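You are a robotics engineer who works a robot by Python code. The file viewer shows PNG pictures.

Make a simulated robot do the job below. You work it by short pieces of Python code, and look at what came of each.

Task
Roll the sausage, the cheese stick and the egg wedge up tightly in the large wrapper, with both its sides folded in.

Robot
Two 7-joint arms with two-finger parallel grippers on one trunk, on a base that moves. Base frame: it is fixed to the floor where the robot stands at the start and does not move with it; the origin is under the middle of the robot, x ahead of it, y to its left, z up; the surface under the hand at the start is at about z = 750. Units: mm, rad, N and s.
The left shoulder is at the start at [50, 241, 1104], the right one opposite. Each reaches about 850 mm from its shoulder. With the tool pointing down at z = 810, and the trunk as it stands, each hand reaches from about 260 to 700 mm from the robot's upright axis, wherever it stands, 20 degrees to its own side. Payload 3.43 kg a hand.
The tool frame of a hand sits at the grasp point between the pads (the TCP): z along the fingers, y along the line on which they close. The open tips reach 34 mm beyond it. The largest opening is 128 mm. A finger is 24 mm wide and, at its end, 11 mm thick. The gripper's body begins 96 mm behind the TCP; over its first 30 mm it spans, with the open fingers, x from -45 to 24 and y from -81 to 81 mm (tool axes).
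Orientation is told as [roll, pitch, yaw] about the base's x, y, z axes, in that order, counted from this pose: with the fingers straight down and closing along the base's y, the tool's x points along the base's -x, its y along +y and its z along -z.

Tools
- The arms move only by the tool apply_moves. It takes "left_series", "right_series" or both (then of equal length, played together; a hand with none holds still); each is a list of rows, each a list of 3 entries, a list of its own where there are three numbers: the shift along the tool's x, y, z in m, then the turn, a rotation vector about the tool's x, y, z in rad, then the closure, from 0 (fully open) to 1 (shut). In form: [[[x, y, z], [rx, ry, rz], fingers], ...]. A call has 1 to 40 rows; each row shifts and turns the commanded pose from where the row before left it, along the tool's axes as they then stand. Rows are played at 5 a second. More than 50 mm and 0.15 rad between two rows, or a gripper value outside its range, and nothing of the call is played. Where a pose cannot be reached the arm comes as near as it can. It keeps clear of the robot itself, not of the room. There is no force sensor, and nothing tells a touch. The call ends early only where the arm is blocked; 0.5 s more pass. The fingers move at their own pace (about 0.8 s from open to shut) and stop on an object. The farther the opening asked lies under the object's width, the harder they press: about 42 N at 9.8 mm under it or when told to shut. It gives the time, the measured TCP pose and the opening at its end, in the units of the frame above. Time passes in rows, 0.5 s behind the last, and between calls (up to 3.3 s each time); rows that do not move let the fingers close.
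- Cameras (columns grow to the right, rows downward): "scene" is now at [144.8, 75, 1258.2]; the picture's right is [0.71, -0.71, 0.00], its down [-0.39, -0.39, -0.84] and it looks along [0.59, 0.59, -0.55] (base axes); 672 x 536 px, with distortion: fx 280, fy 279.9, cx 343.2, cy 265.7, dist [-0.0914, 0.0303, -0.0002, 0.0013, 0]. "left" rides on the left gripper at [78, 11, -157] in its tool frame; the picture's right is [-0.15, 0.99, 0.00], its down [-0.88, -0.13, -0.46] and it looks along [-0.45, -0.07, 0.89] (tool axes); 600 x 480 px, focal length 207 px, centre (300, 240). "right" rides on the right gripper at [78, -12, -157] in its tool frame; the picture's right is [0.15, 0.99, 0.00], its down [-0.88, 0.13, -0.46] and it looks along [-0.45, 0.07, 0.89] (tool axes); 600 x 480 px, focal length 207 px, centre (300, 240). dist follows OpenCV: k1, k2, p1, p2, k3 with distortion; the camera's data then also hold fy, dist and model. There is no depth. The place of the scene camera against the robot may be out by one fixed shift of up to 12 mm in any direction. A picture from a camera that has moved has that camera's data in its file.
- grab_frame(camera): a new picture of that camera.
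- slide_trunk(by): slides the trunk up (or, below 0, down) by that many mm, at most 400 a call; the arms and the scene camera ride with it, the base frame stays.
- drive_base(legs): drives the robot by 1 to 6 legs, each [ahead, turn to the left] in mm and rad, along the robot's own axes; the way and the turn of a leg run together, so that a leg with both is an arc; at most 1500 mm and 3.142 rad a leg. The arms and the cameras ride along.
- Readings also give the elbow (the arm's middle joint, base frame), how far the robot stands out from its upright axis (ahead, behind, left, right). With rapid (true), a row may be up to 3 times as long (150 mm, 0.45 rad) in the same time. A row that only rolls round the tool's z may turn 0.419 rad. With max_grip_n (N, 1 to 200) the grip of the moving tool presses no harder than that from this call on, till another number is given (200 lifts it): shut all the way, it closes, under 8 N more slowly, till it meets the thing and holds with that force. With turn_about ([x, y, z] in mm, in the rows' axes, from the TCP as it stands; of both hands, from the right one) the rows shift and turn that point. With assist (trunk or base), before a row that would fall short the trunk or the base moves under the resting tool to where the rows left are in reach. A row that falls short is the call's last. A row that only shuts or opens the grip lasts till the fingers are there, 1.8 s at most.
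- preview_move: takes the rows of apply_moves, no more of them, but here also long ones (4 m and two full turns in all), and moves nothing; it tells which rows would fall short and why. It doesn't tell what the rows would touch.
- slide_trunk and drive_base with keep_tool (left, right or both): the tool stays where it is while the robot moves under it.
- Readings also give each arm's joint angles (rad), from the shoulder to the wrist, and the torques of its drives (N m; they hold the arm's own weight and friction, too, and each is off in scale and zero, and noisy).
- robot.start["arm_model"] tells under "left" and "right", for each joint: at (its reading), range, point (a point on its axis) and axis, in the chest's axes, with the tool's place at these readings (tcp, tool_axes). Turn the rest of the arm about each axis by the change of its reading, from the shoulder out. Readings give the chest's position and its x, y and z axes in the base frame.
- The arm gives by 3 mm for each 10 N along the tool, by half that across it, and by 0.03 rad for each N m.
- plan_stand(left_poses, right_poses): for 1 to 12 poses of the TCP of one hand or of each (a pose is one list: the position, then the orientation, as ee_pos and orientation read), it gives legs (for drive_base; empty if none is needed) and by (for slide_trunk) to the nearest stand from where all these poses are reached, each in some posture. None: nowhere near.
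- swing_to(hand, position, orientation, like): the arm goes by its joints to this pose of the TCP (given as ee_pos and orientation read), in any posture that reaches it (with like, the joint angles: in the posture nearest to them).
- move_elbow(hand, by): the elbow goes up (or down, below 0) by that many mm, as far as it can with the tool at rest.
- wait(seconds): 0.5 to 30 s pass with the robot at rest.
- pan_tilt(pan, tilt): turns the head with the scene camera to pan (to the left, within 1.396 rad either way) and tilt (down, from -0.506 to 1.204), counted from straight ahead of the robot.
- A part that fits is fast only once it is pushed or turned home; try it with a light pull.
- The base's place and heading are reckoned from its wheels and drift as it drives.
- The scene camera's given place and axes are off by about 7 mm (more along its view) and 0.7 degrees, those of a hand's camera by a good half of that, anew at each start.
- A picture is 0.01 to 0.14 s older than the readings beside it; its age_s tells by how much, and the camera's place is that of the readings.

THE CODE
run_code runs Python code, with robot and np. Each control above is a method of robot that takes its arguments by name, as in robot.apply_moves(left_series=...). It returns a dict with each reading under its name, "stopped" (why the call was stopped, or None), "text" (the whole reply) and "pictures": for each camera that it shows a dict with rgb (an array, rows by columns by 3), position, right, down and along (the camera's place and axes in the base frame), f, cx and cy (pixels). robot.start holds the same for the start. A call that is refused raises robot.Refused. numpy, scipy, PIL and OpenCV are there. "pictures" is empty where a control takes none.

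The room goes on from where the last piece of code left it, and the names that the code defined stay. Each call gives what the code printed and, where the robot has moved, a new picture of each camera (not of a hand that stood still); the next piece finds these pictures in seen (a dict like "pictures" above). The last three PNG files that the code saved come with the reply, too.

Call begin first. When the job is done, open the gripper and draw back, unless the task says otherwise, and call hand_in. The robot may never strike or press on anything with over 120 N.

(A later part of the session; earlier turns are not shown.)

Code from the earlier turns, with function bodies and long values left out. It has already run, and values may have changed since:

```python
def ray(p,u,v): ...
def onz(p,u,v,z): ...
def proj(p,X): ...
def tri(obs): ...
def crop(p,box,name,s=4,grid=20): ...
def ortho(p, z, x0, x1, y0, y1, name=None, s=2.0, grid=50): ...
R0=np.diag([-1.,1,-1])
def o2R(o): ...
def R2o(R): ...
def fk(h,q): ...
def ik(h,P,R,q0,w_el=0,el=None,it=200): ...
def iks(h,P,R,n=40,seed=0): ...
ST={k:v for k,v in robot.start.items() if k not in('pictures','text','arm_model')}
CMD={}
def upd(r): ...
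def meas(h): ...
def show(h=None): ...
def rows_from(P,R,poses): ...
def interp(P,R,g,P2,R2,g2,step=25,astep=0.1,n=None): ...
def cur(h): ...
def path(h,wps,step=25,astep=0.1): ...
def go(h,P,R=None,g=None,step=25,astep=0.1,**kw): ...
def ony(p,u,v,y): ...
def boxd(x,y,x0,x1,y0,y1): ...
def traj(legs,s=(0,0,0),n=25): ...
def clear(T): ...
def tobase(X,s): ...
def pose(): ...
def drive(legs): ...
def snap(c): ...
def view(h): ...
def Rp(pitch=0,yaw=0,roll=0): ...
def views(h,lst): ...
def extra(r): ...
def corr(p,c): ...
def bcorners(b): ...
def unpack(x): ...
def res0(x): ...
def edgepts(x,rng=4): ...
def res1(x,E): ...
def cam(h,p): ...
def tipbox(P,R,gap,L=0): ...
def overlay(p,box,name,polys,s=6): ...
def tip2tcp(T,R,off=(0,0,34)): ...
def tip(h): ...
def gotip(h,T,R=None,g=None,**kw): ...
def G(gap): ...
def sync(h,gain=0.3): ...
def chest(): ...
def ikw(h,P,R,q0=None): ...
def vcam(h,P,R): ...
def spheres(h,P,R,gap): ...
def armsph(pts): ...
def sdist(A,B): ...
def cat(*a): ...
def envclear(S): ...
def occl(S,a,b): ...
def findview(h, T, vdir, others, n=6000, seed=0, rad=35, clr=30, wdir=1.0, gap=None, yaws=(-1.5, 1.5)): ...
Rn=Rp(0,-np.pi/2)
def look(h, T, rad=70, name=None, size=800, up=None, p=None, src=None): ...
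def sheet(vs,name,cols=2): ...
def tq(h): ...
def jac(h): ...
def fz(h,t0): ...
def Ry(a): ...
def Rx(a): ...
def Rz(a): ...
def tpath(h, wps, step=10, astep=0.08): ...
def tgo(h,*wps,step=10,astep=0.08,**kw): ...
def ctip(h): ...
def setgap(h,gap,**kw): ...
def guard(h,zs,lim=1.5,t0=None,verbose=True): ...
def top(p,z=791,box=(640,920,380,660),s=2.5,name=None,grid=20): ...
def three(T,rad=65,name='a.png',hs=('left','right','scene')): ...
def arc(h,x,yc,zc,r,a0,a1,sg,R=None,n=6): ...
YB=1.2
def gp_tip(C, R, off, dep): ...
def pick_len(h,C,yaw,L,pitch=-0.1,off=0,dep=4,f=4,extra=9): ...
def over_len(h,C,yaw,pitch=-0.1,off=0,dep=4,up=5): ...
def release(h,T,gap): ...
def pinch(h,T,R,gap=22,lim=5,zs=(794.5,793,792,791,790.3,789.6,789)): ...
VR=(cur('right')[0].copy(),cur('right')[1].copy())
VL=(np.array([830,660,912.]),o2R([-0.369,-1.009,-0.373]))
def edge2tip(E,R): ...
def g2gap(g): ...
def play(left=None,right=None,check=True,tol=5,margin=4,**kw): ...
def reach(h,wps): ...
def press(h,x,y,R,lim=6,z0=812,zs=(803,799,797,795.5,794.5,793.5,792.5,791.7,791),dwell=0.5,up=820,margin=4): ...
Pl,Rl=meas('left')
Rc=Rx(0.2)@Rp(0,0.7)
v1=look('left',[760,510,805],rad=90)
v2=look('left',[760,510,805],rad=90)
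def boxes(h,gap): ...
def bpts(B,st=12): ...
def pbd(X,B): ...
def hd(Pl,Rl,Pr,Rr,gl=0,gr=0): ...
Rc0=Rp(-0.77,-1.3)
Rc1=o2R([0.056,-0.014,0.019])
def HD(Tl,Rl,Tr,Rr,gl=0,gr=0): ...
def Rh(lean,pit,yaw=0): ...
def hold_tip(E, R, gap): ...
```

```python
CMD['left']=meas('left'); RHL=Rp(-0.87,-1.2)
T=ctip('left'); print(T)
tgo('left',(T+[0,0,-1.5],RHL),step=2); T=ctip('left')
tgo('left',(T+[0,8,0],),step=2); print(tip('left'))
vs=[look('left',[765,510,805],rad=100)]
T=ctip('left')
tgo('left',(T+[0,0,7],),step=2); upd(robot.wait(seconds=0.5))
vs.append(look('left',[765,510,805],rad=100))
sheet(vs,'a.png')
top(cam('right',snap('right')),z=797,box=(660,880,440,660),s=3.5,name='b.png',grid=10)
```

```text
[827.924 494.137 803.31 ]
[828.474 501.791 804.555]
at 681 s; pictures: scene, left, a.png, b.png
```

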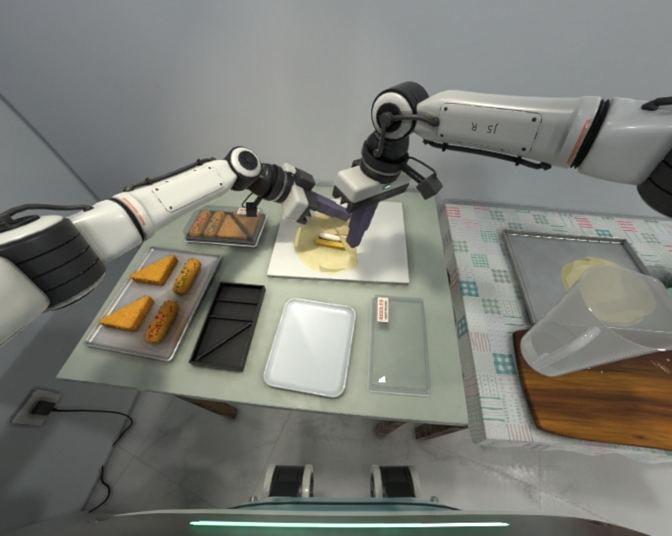

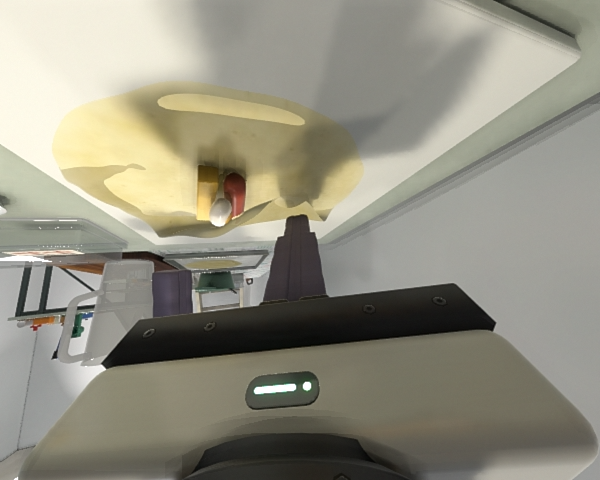

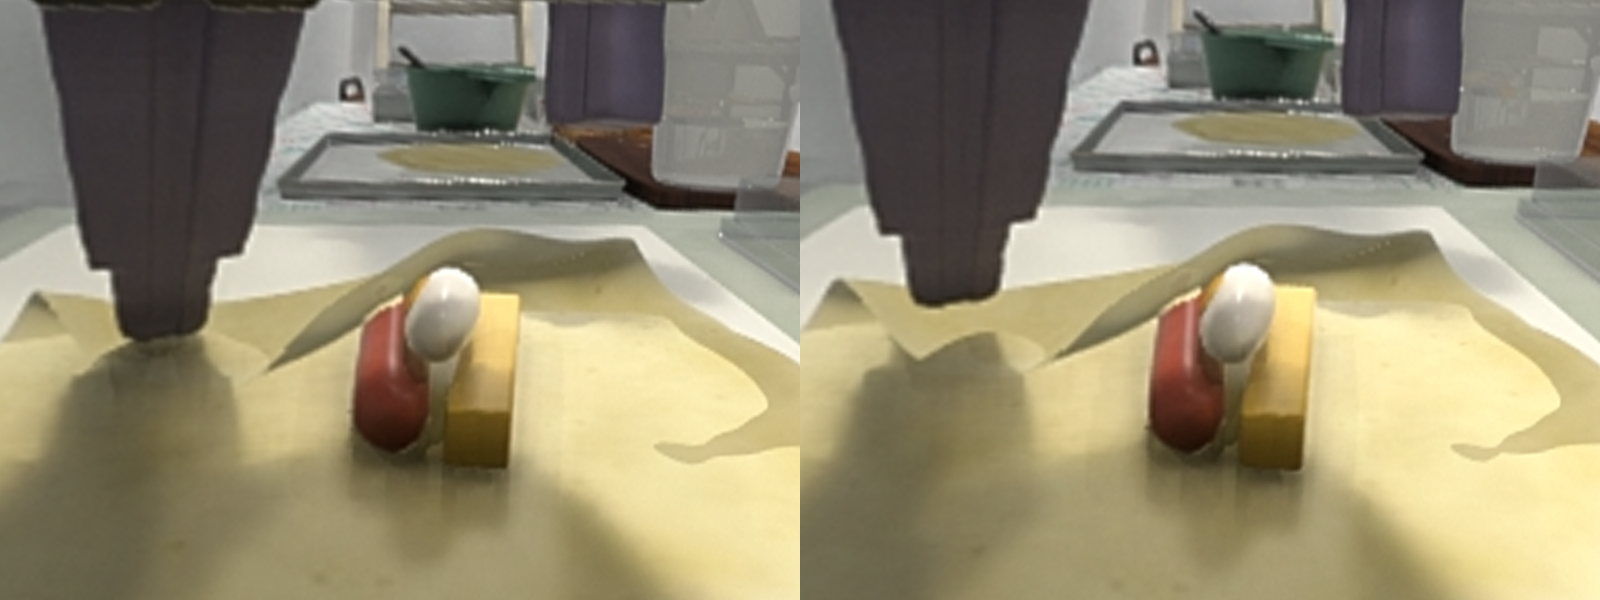

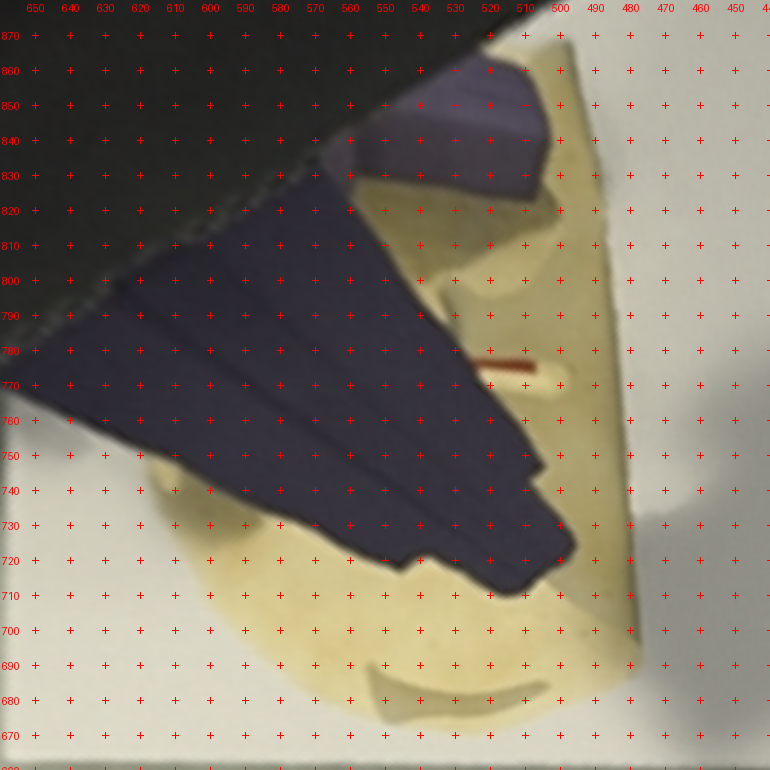

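```python
T=ctip('left')
tgo('left',(T+[0,0,12],),step=4); upd(robot.wait(seconds=1.5))
vs=[look('left',[765,510,805],rad=100)]
upd(robot.wait(seconds=4))
vs.append(look('left',[765,510,805],rad=100))
sheet(vs,'a.png')
top(cam('right',snap('right')),z=797,box=(660,880,440,660),s=3.5,name='b.png',grid=10)
```

```text
at 687 s; pictures: scene, left, a.png, b.png
```

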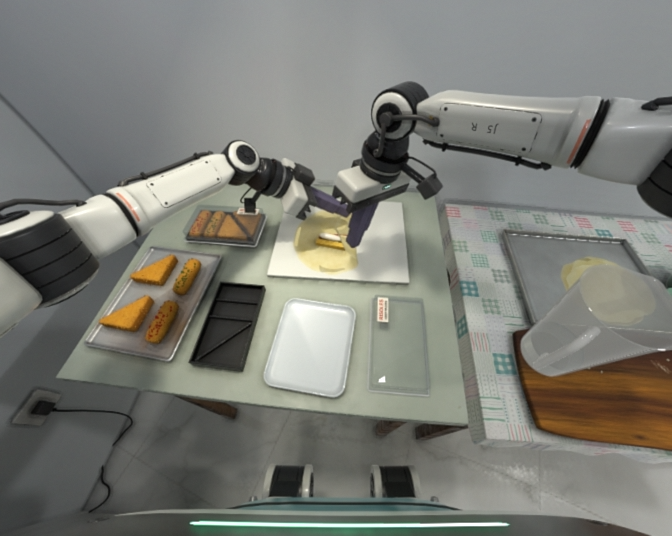

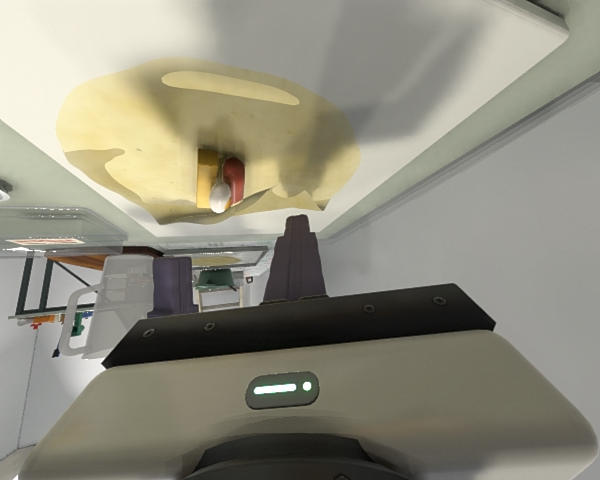

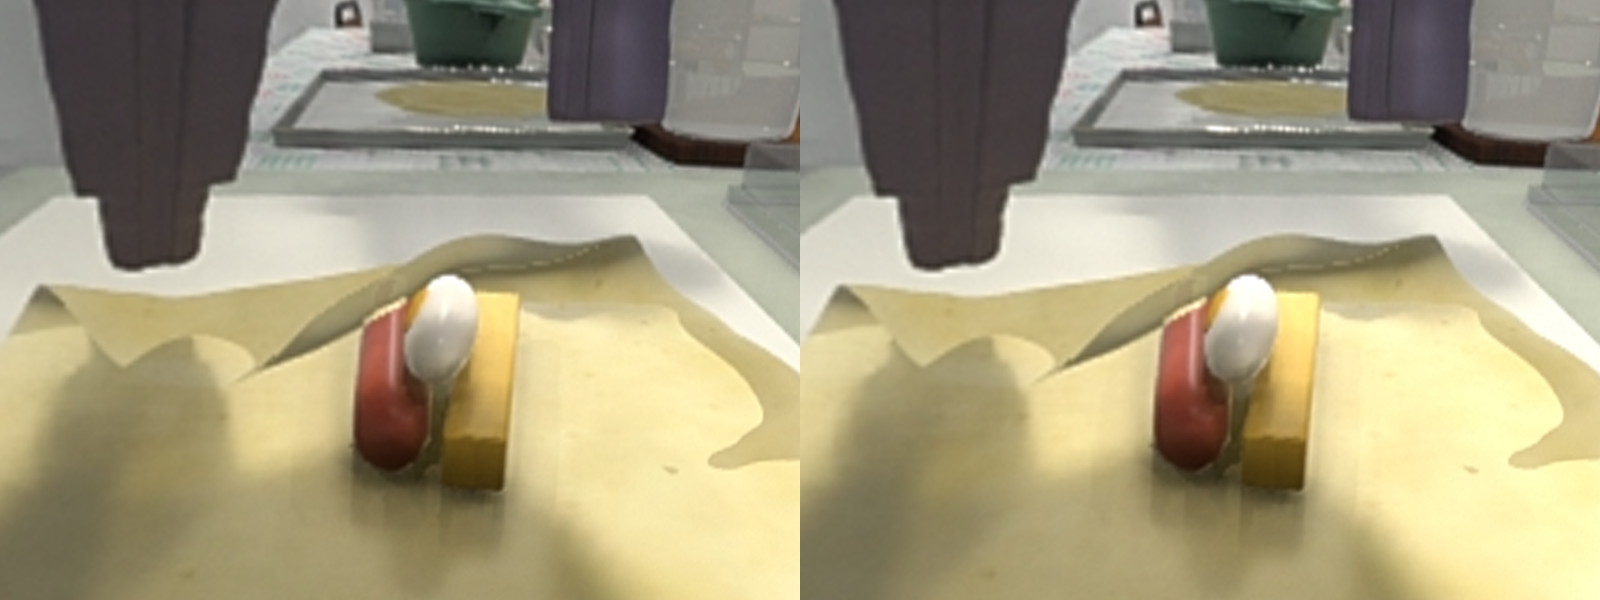

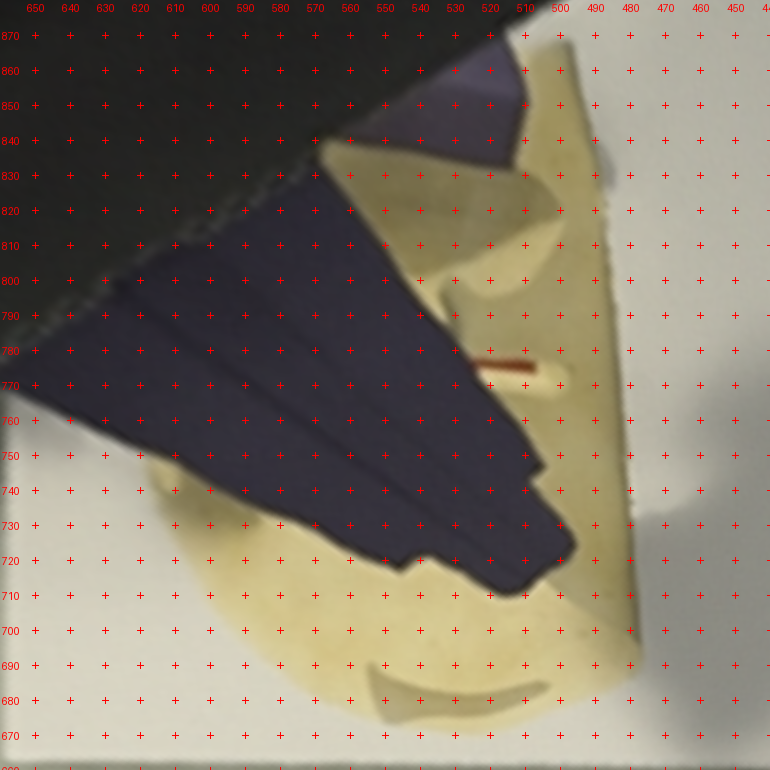

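```python
tgo('left',([820,570,860],RHL),step=15)
tgo('right',([740,460,875],Rp(-0.2,0.5)),step=20,astep=0.1)
go('right',VR[0],VR[1],1.0)
tgo('left',([790,600,870],Rp(-0.4,-0.3)),([765,590,835],R0),step=20,astep=0.1); sync('left')
pl=cam('left',snap('left'))
top(pl,z=797,box=(660,880,440,660),s=3.5,name='b.png',grid=10)
v1=look('left',[760,535,803],rad=55,p=pl); v2=look('right',[765,510,803],rad=100); sheet([v1,v2],'a.png')
```

```text
at 696 s; pictures: scene, right, left, b.png, a.png
```

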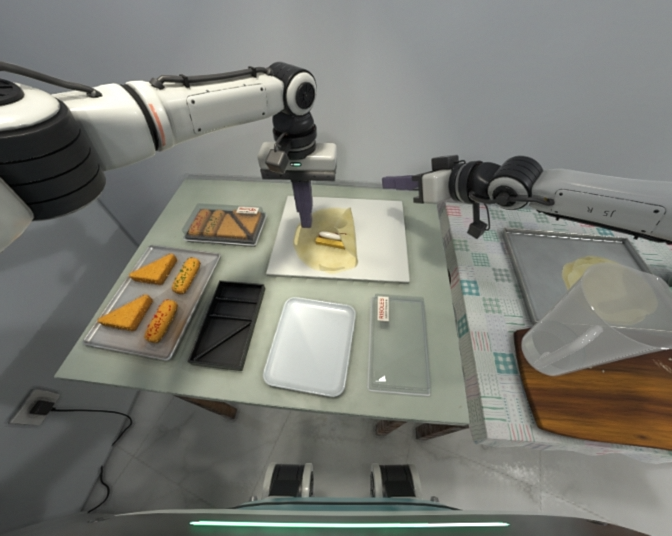

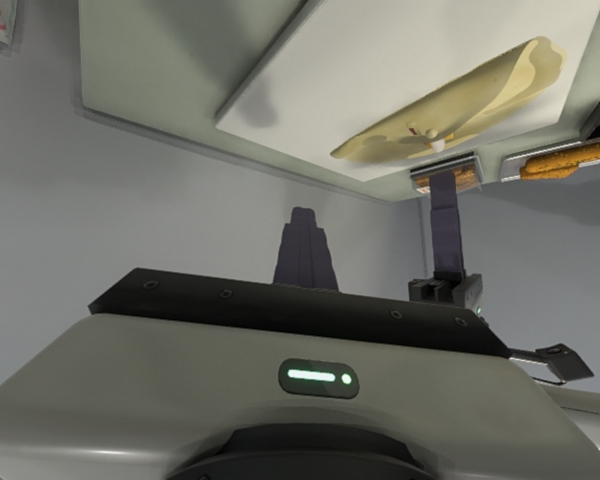

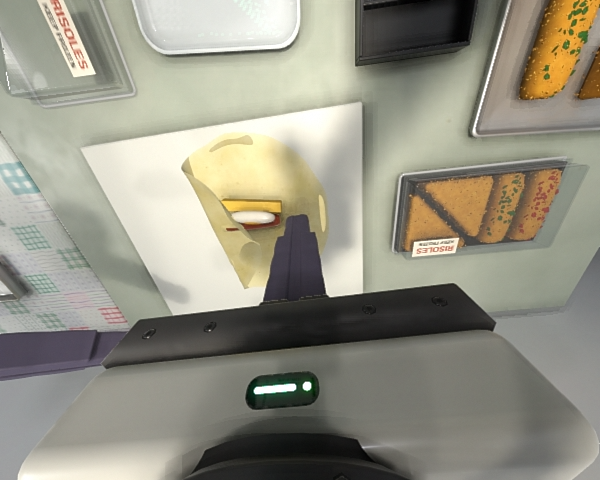

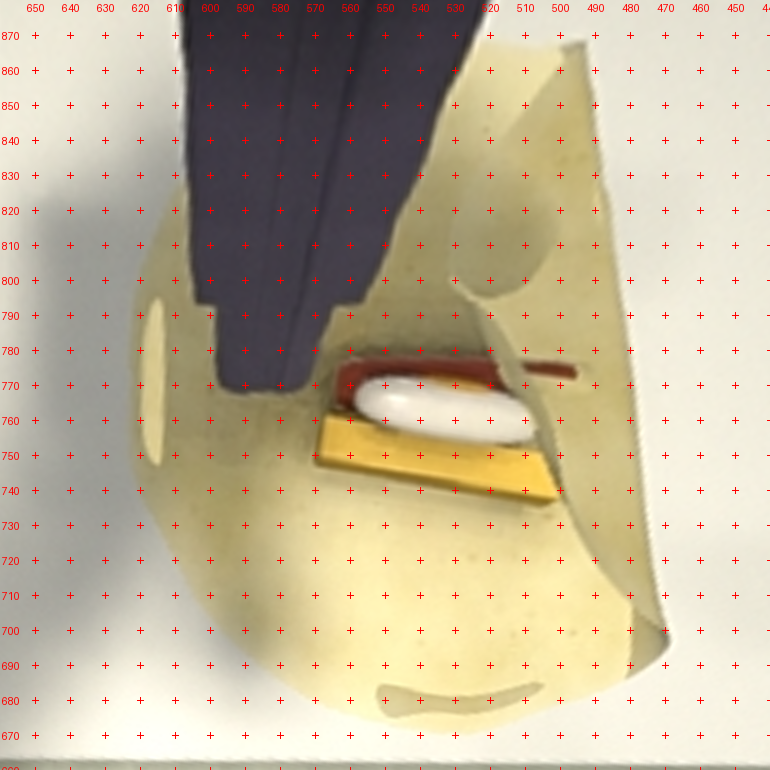

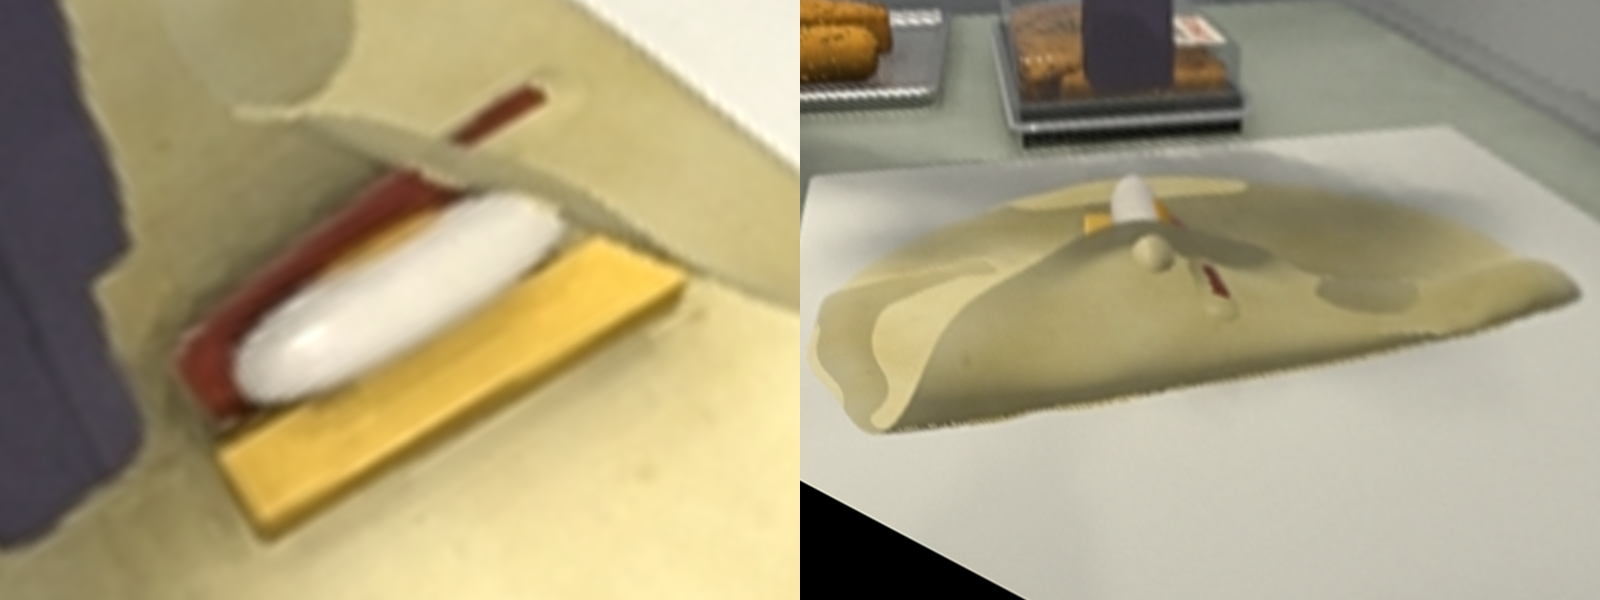

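```python
yq=544+YB
tgo('left',([759.5,560,845],Rn,G(47)),([759.5,yq,825],Rn),step=15,astep=0.12,max_grip_n=200); sync('left')
tgo('left',([759.5,yq,808],Rn),step=8); sync('left')
v0=look('left',[760,535,803],rad=55)
tgo('left',([759.5,yq,795.8],Rn),step=4); print(tip('left'))
setgap('left',36,max_grip_n=3); setgap('left',30); setgap('left',25); upd(robot.wait(seconds=0.5)); print(ST['left_finger_gap'])
v1=look('left',[760,535,803],rad=55)
setgap('left',34); tgo('left',([759.5,yq,830],Rn),step=8)
v2=look('left',[760,535,803],rad=55); v3=look('right',[760,530,805],rad=60)
sheet([v0,v1],'a.png'); sheet([v2,v3],'b.png')
```

```text
[759.83  545.702 796.301]
26.1
at 706 s; pictures: scene, left, a.png, b.png
```

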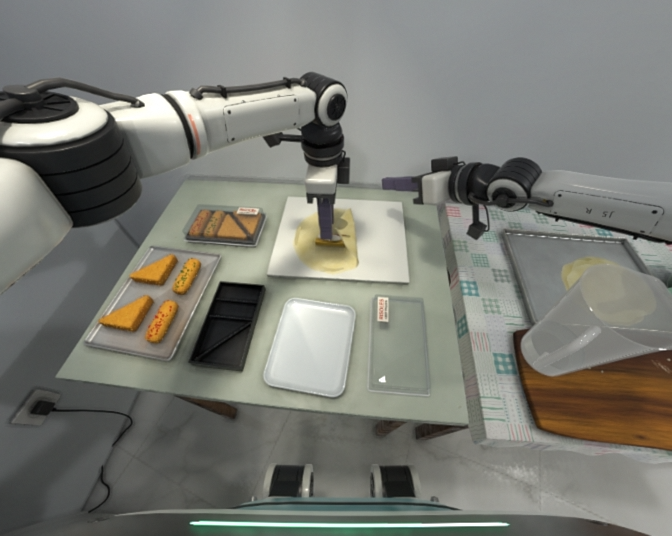

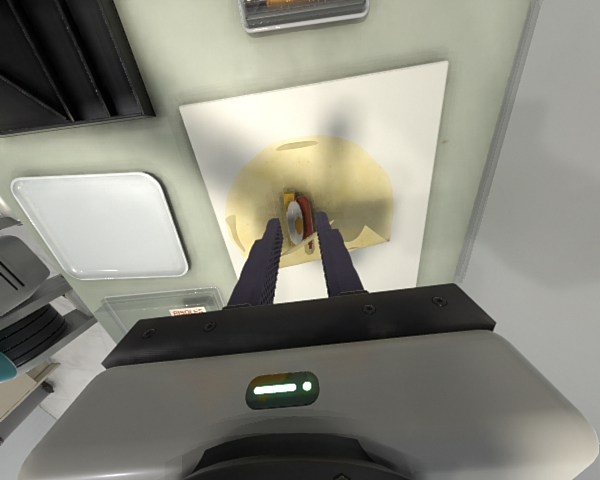

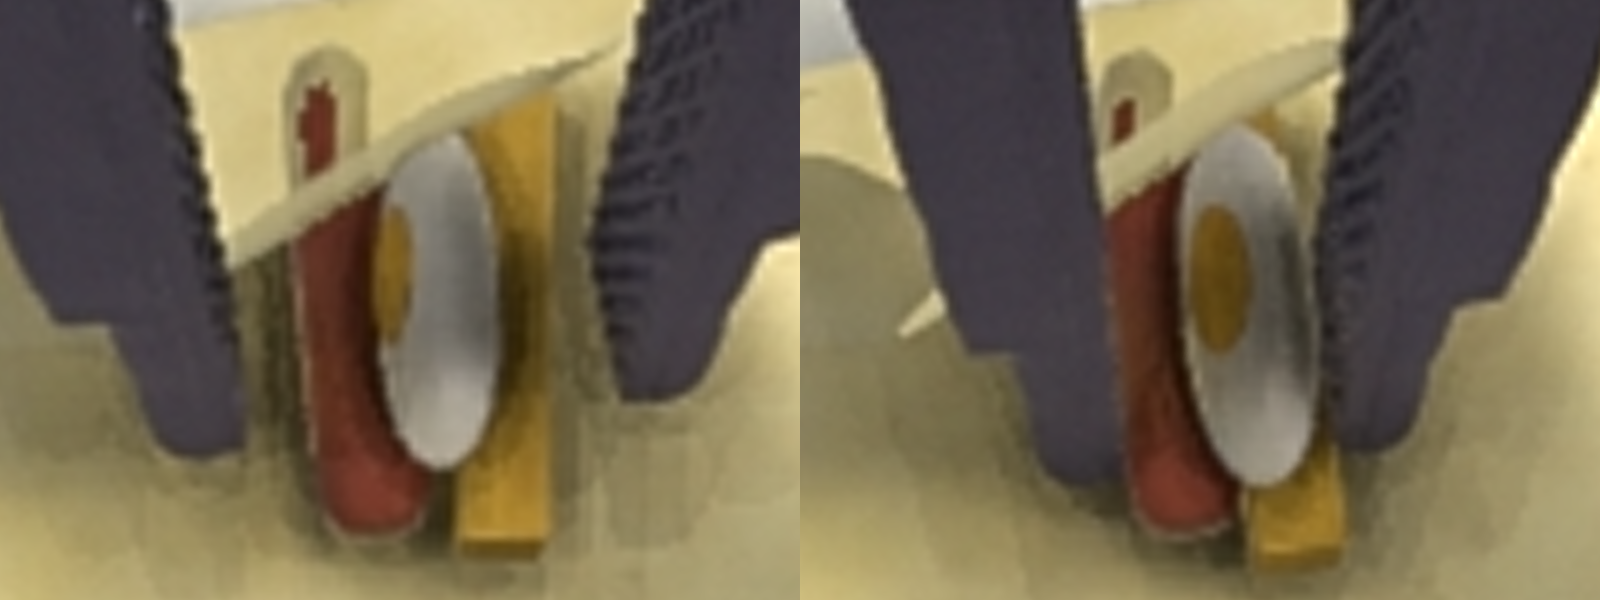

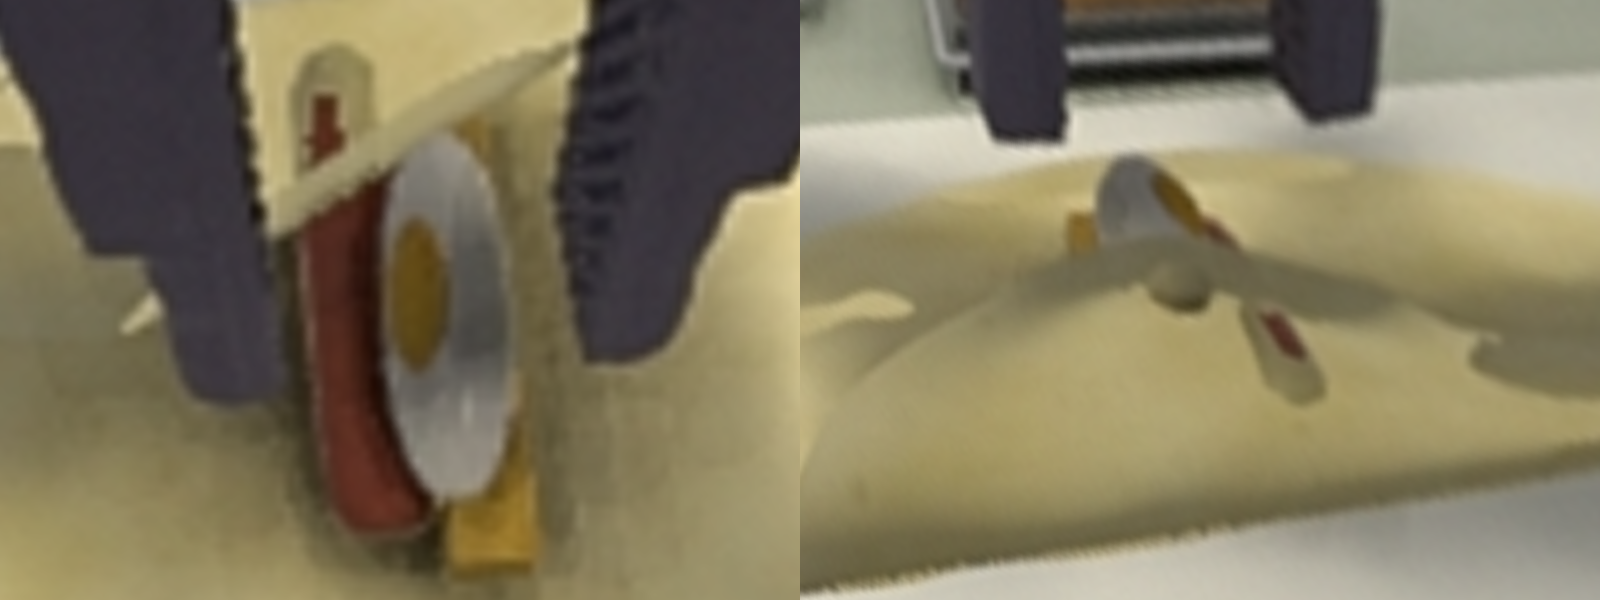

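```python
tgo('left',([759,590,825],Rn,G(4)),([759,588,797],Rn),step=12,max_grip_n=200); sync('left')
tgo('left',([759,575.3,797],Rn),step=2); print(tip('left'))
tgo('left',([759,582,798],Rn),([759,585,830],Rn),step=8)
tgo('left',([790,640,870],Rp(-0.4,-0.7),1.0),step=20,astep=0.12)
go('left',VL[0],VL[1],1.0)
Rs=Rh(0.6,-0.03)
go('right',[770,420,900],Rh(0.6,-0.3),1.0)
tgo('right',([716,470,835],Rs),step=15); sync('right')
vs=three([745,505,803],rad=80,hs=('left','right')); sheet(vs,'a.png')
top(vs[1]['src'],z=797,box=(660,880,440,660),s=3.5,name='b.png',grid=10)
```

```text
[758.701 576.164 796.8  ]
at 719 s; pictures: scene, right, left, a.png, b.png
```

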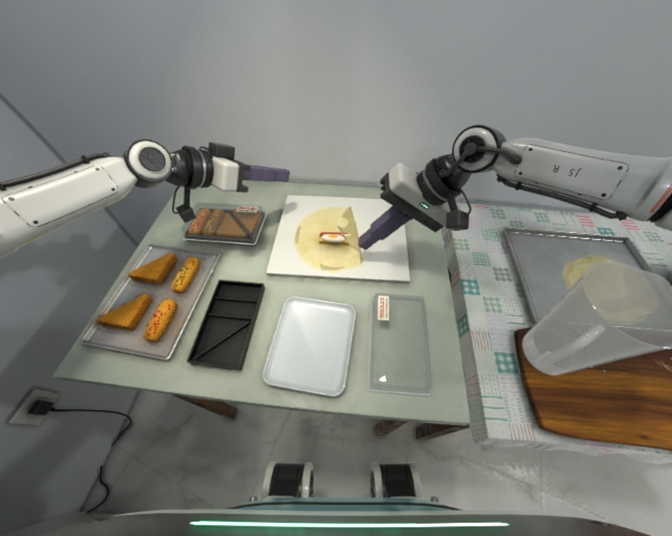

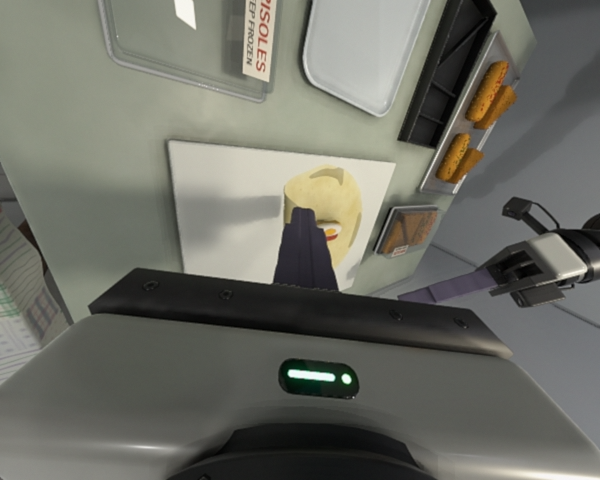

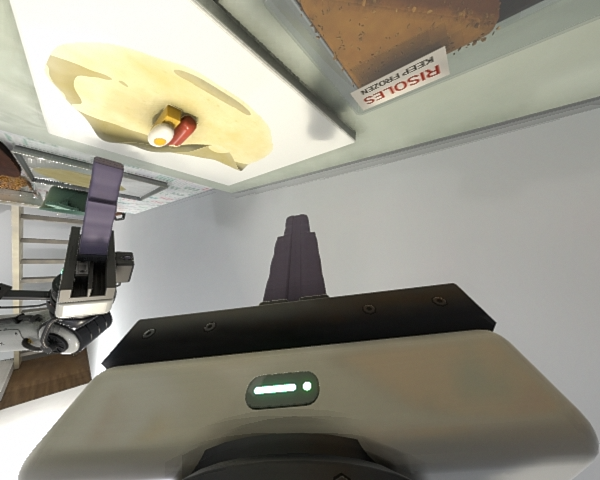

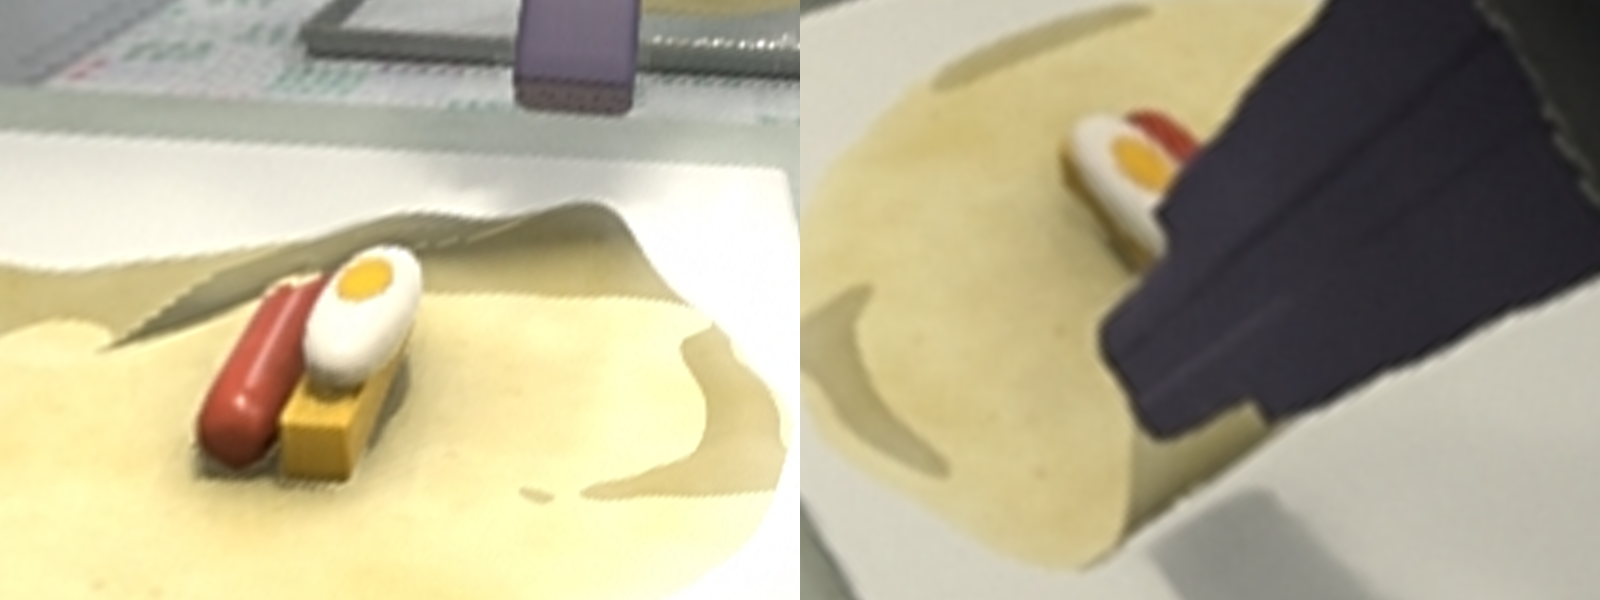

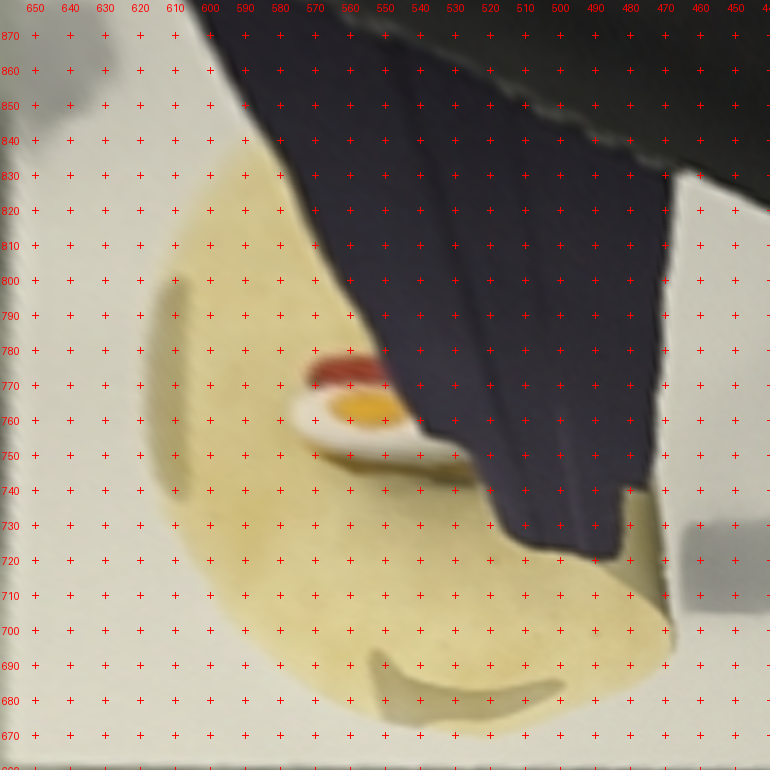

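```python
tgo('right',([721,452,825],Rs),([721,452,808],Rs),step=10); sync('right')
tgo('right',([721,480,807],Rs),step=5)
v1=look('left',[745,505,803],rad=80)
tgo('right',([721,498,805],Rs),step=5)
v2=look('left',[745,505,803],rad=80)
sheet([v1,v2],'a.png')
top(cam('right',snap('right')),z=797,box=(660,880,440,660),s=3.5,name='b.png',grid=10)
```

```text
at 723 s; pictures: scene, right, a.png, b.png
```

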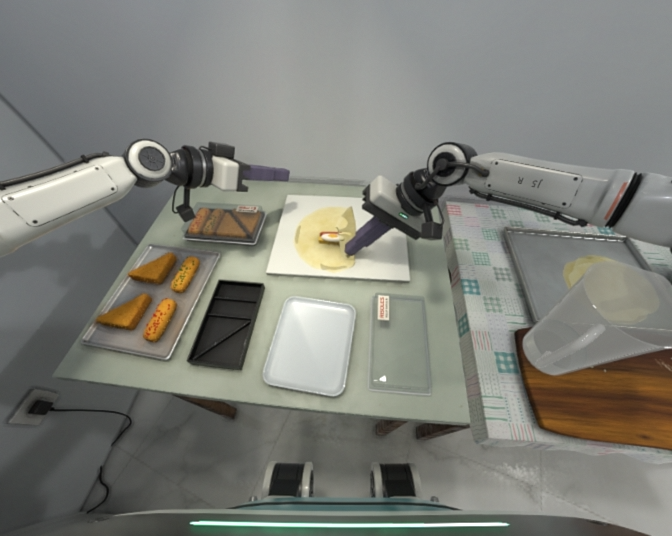

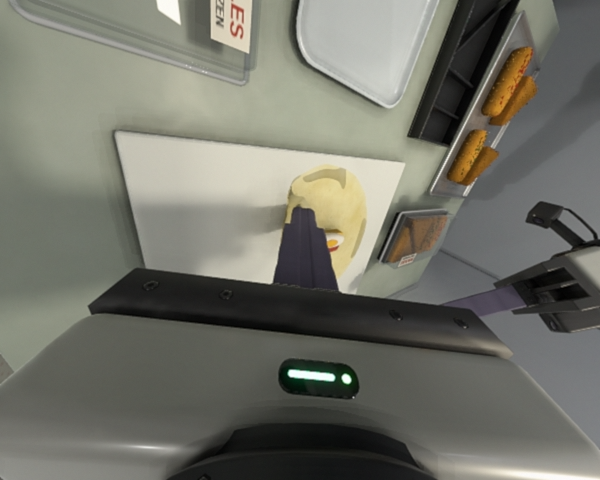

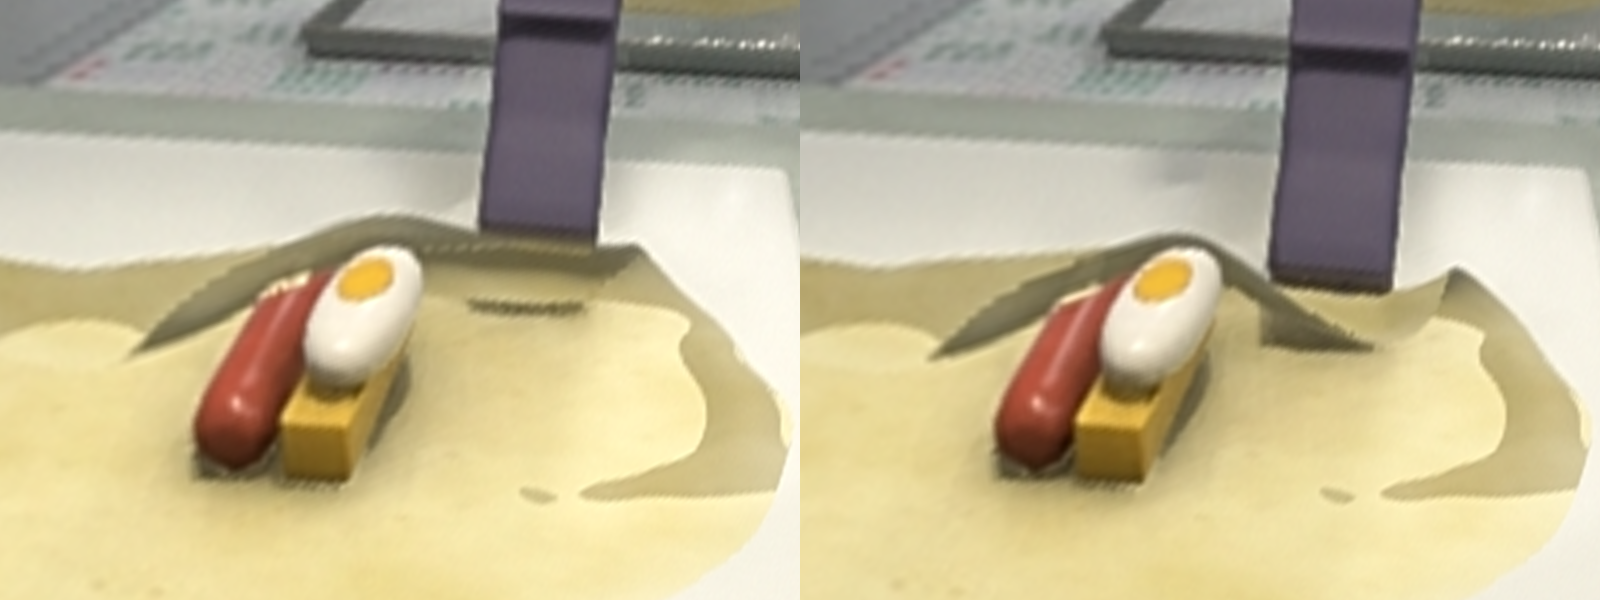

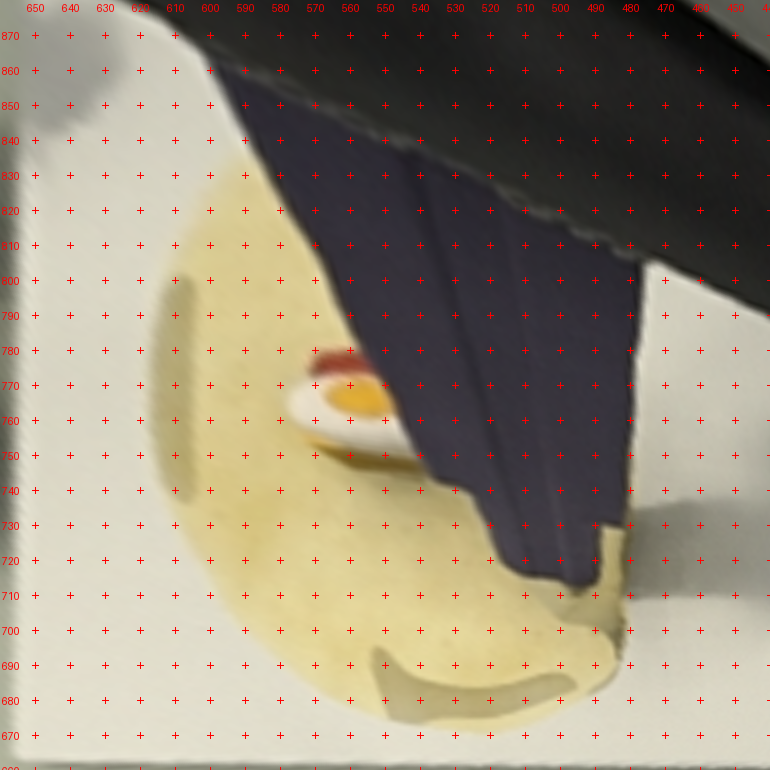

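```python
tgo('right',([721,506,801.5],Rh(0.35,-0.02)),([721,510,798],Rh(0.0,0.0)),step=3,astep=0.07); sync('right')
t0=tq('right'); guard('right',[796.5,795.5,794.5,793.5,792.7,792],lim=5,t0=t0); upd(robot.wait(seconds=1.0))
v1=look('left',[745,505,803],rad=80)
tgo('right',([721,510,802],),step=2); tgo('right',([721,508,820],),([725,500,845],),step=8)
upd(robot.wait(seconds=1.0))
v2=look('left',[745,505,803],rad=80)
sheet([v1,v2],'a.png')
top(cam('right',snap('right')),z=797,box=(660,880,440,660),s=3.5,name='b.png',grid=10)
```

```text
guard [(796.5, 795.6, -0.6), (795.5, 795.8, -0.3), (794.5, 794.3, 1.3), (793.5, 794.1, 1.3), (792.7, 794.0, 4.0), (792.0, 794.0, 3.3)]
at 734 s; pictures: scene, right, a.png, b.png
```

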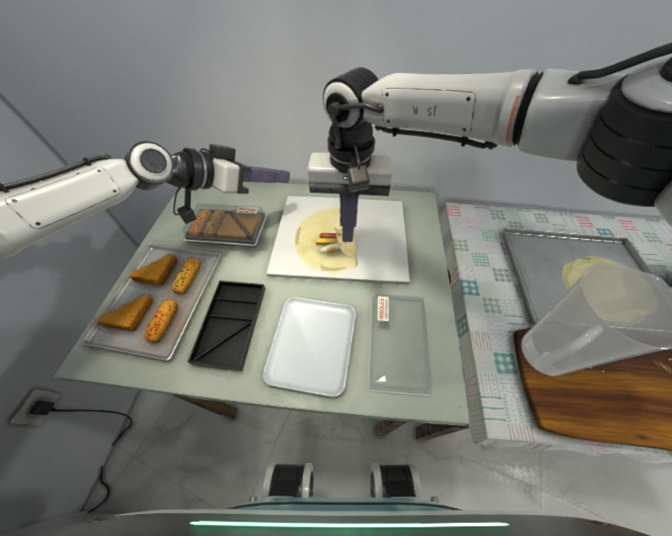

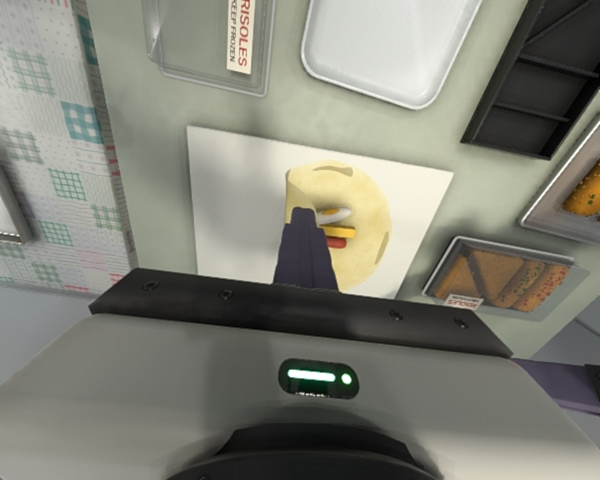

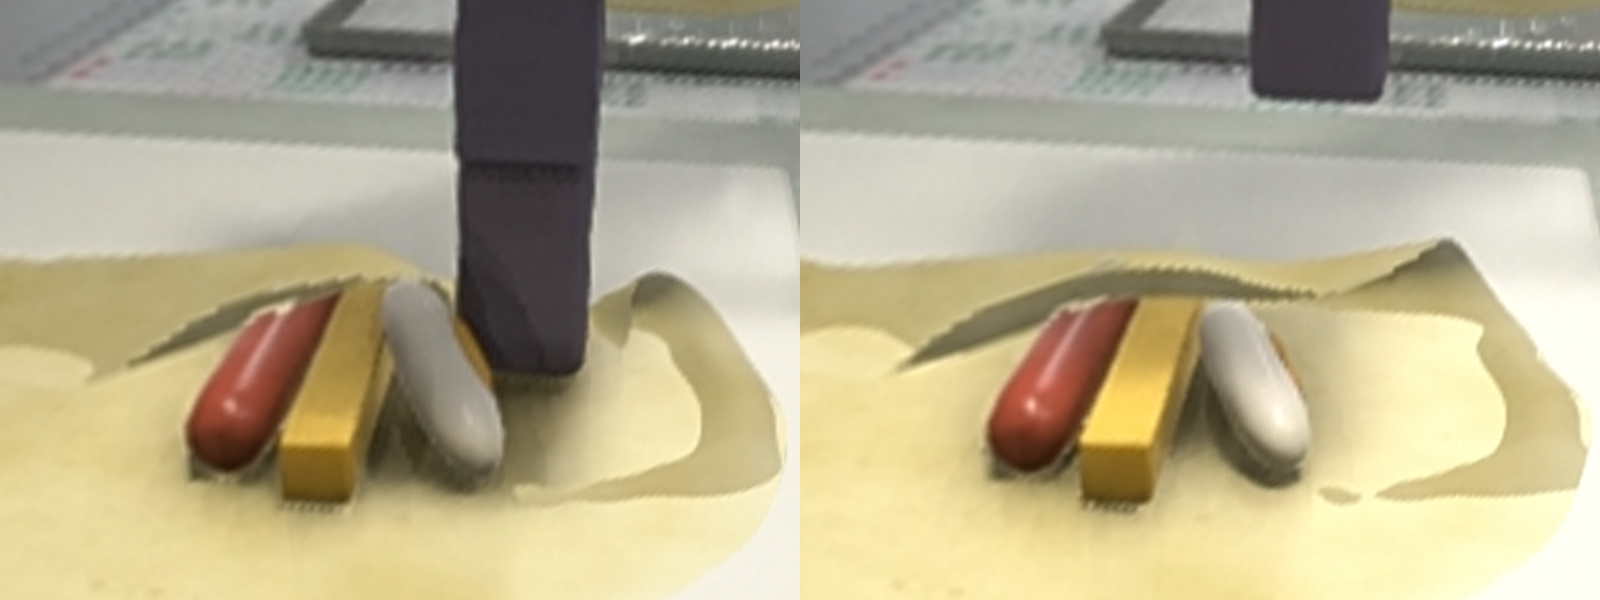

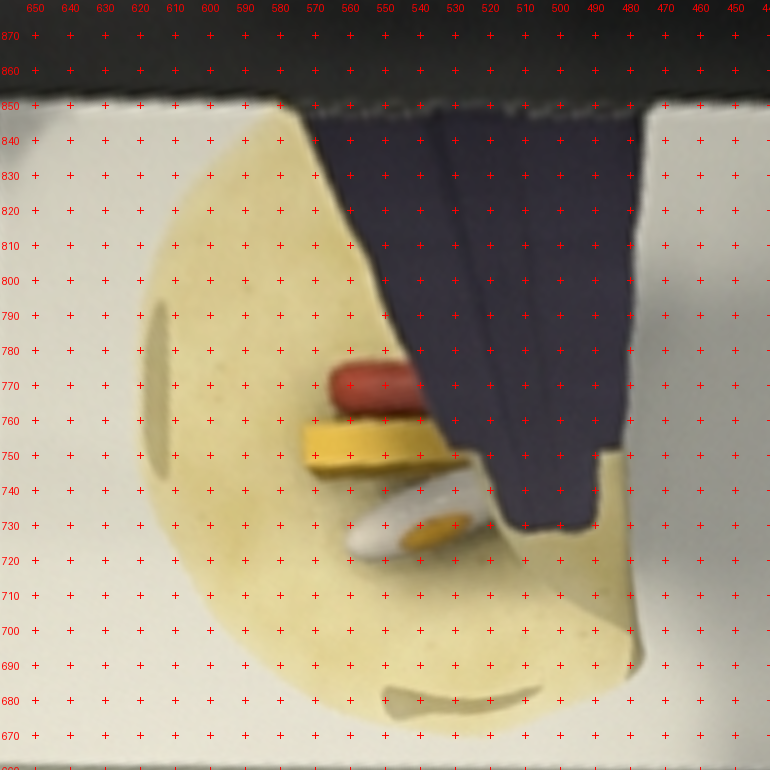

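```python
tgo('right',([760,450,880],Rp(-0.3,0.3)),step=20,astep=0.1)
go('right',VR[0],VR[1],1.0)
tgo('left',([790,600,870],Rp(-0.4,-0.3)),([770,590,830],R0),step=20,astep=0.1); sync('left')
pl=cam('left',snap('left'))
top(pl,z=799,box=(660,880,440,660),s=3.5,name='b.png',grid=10)
v1=look('left',[752,535,803],rad=60,p=pl); v2=look('right',[765,510,803],rad=100); sheet([v1,v2],'a.png')
```

```text
at 741 s; pictures: scene, right, left, b.png, a.png
```

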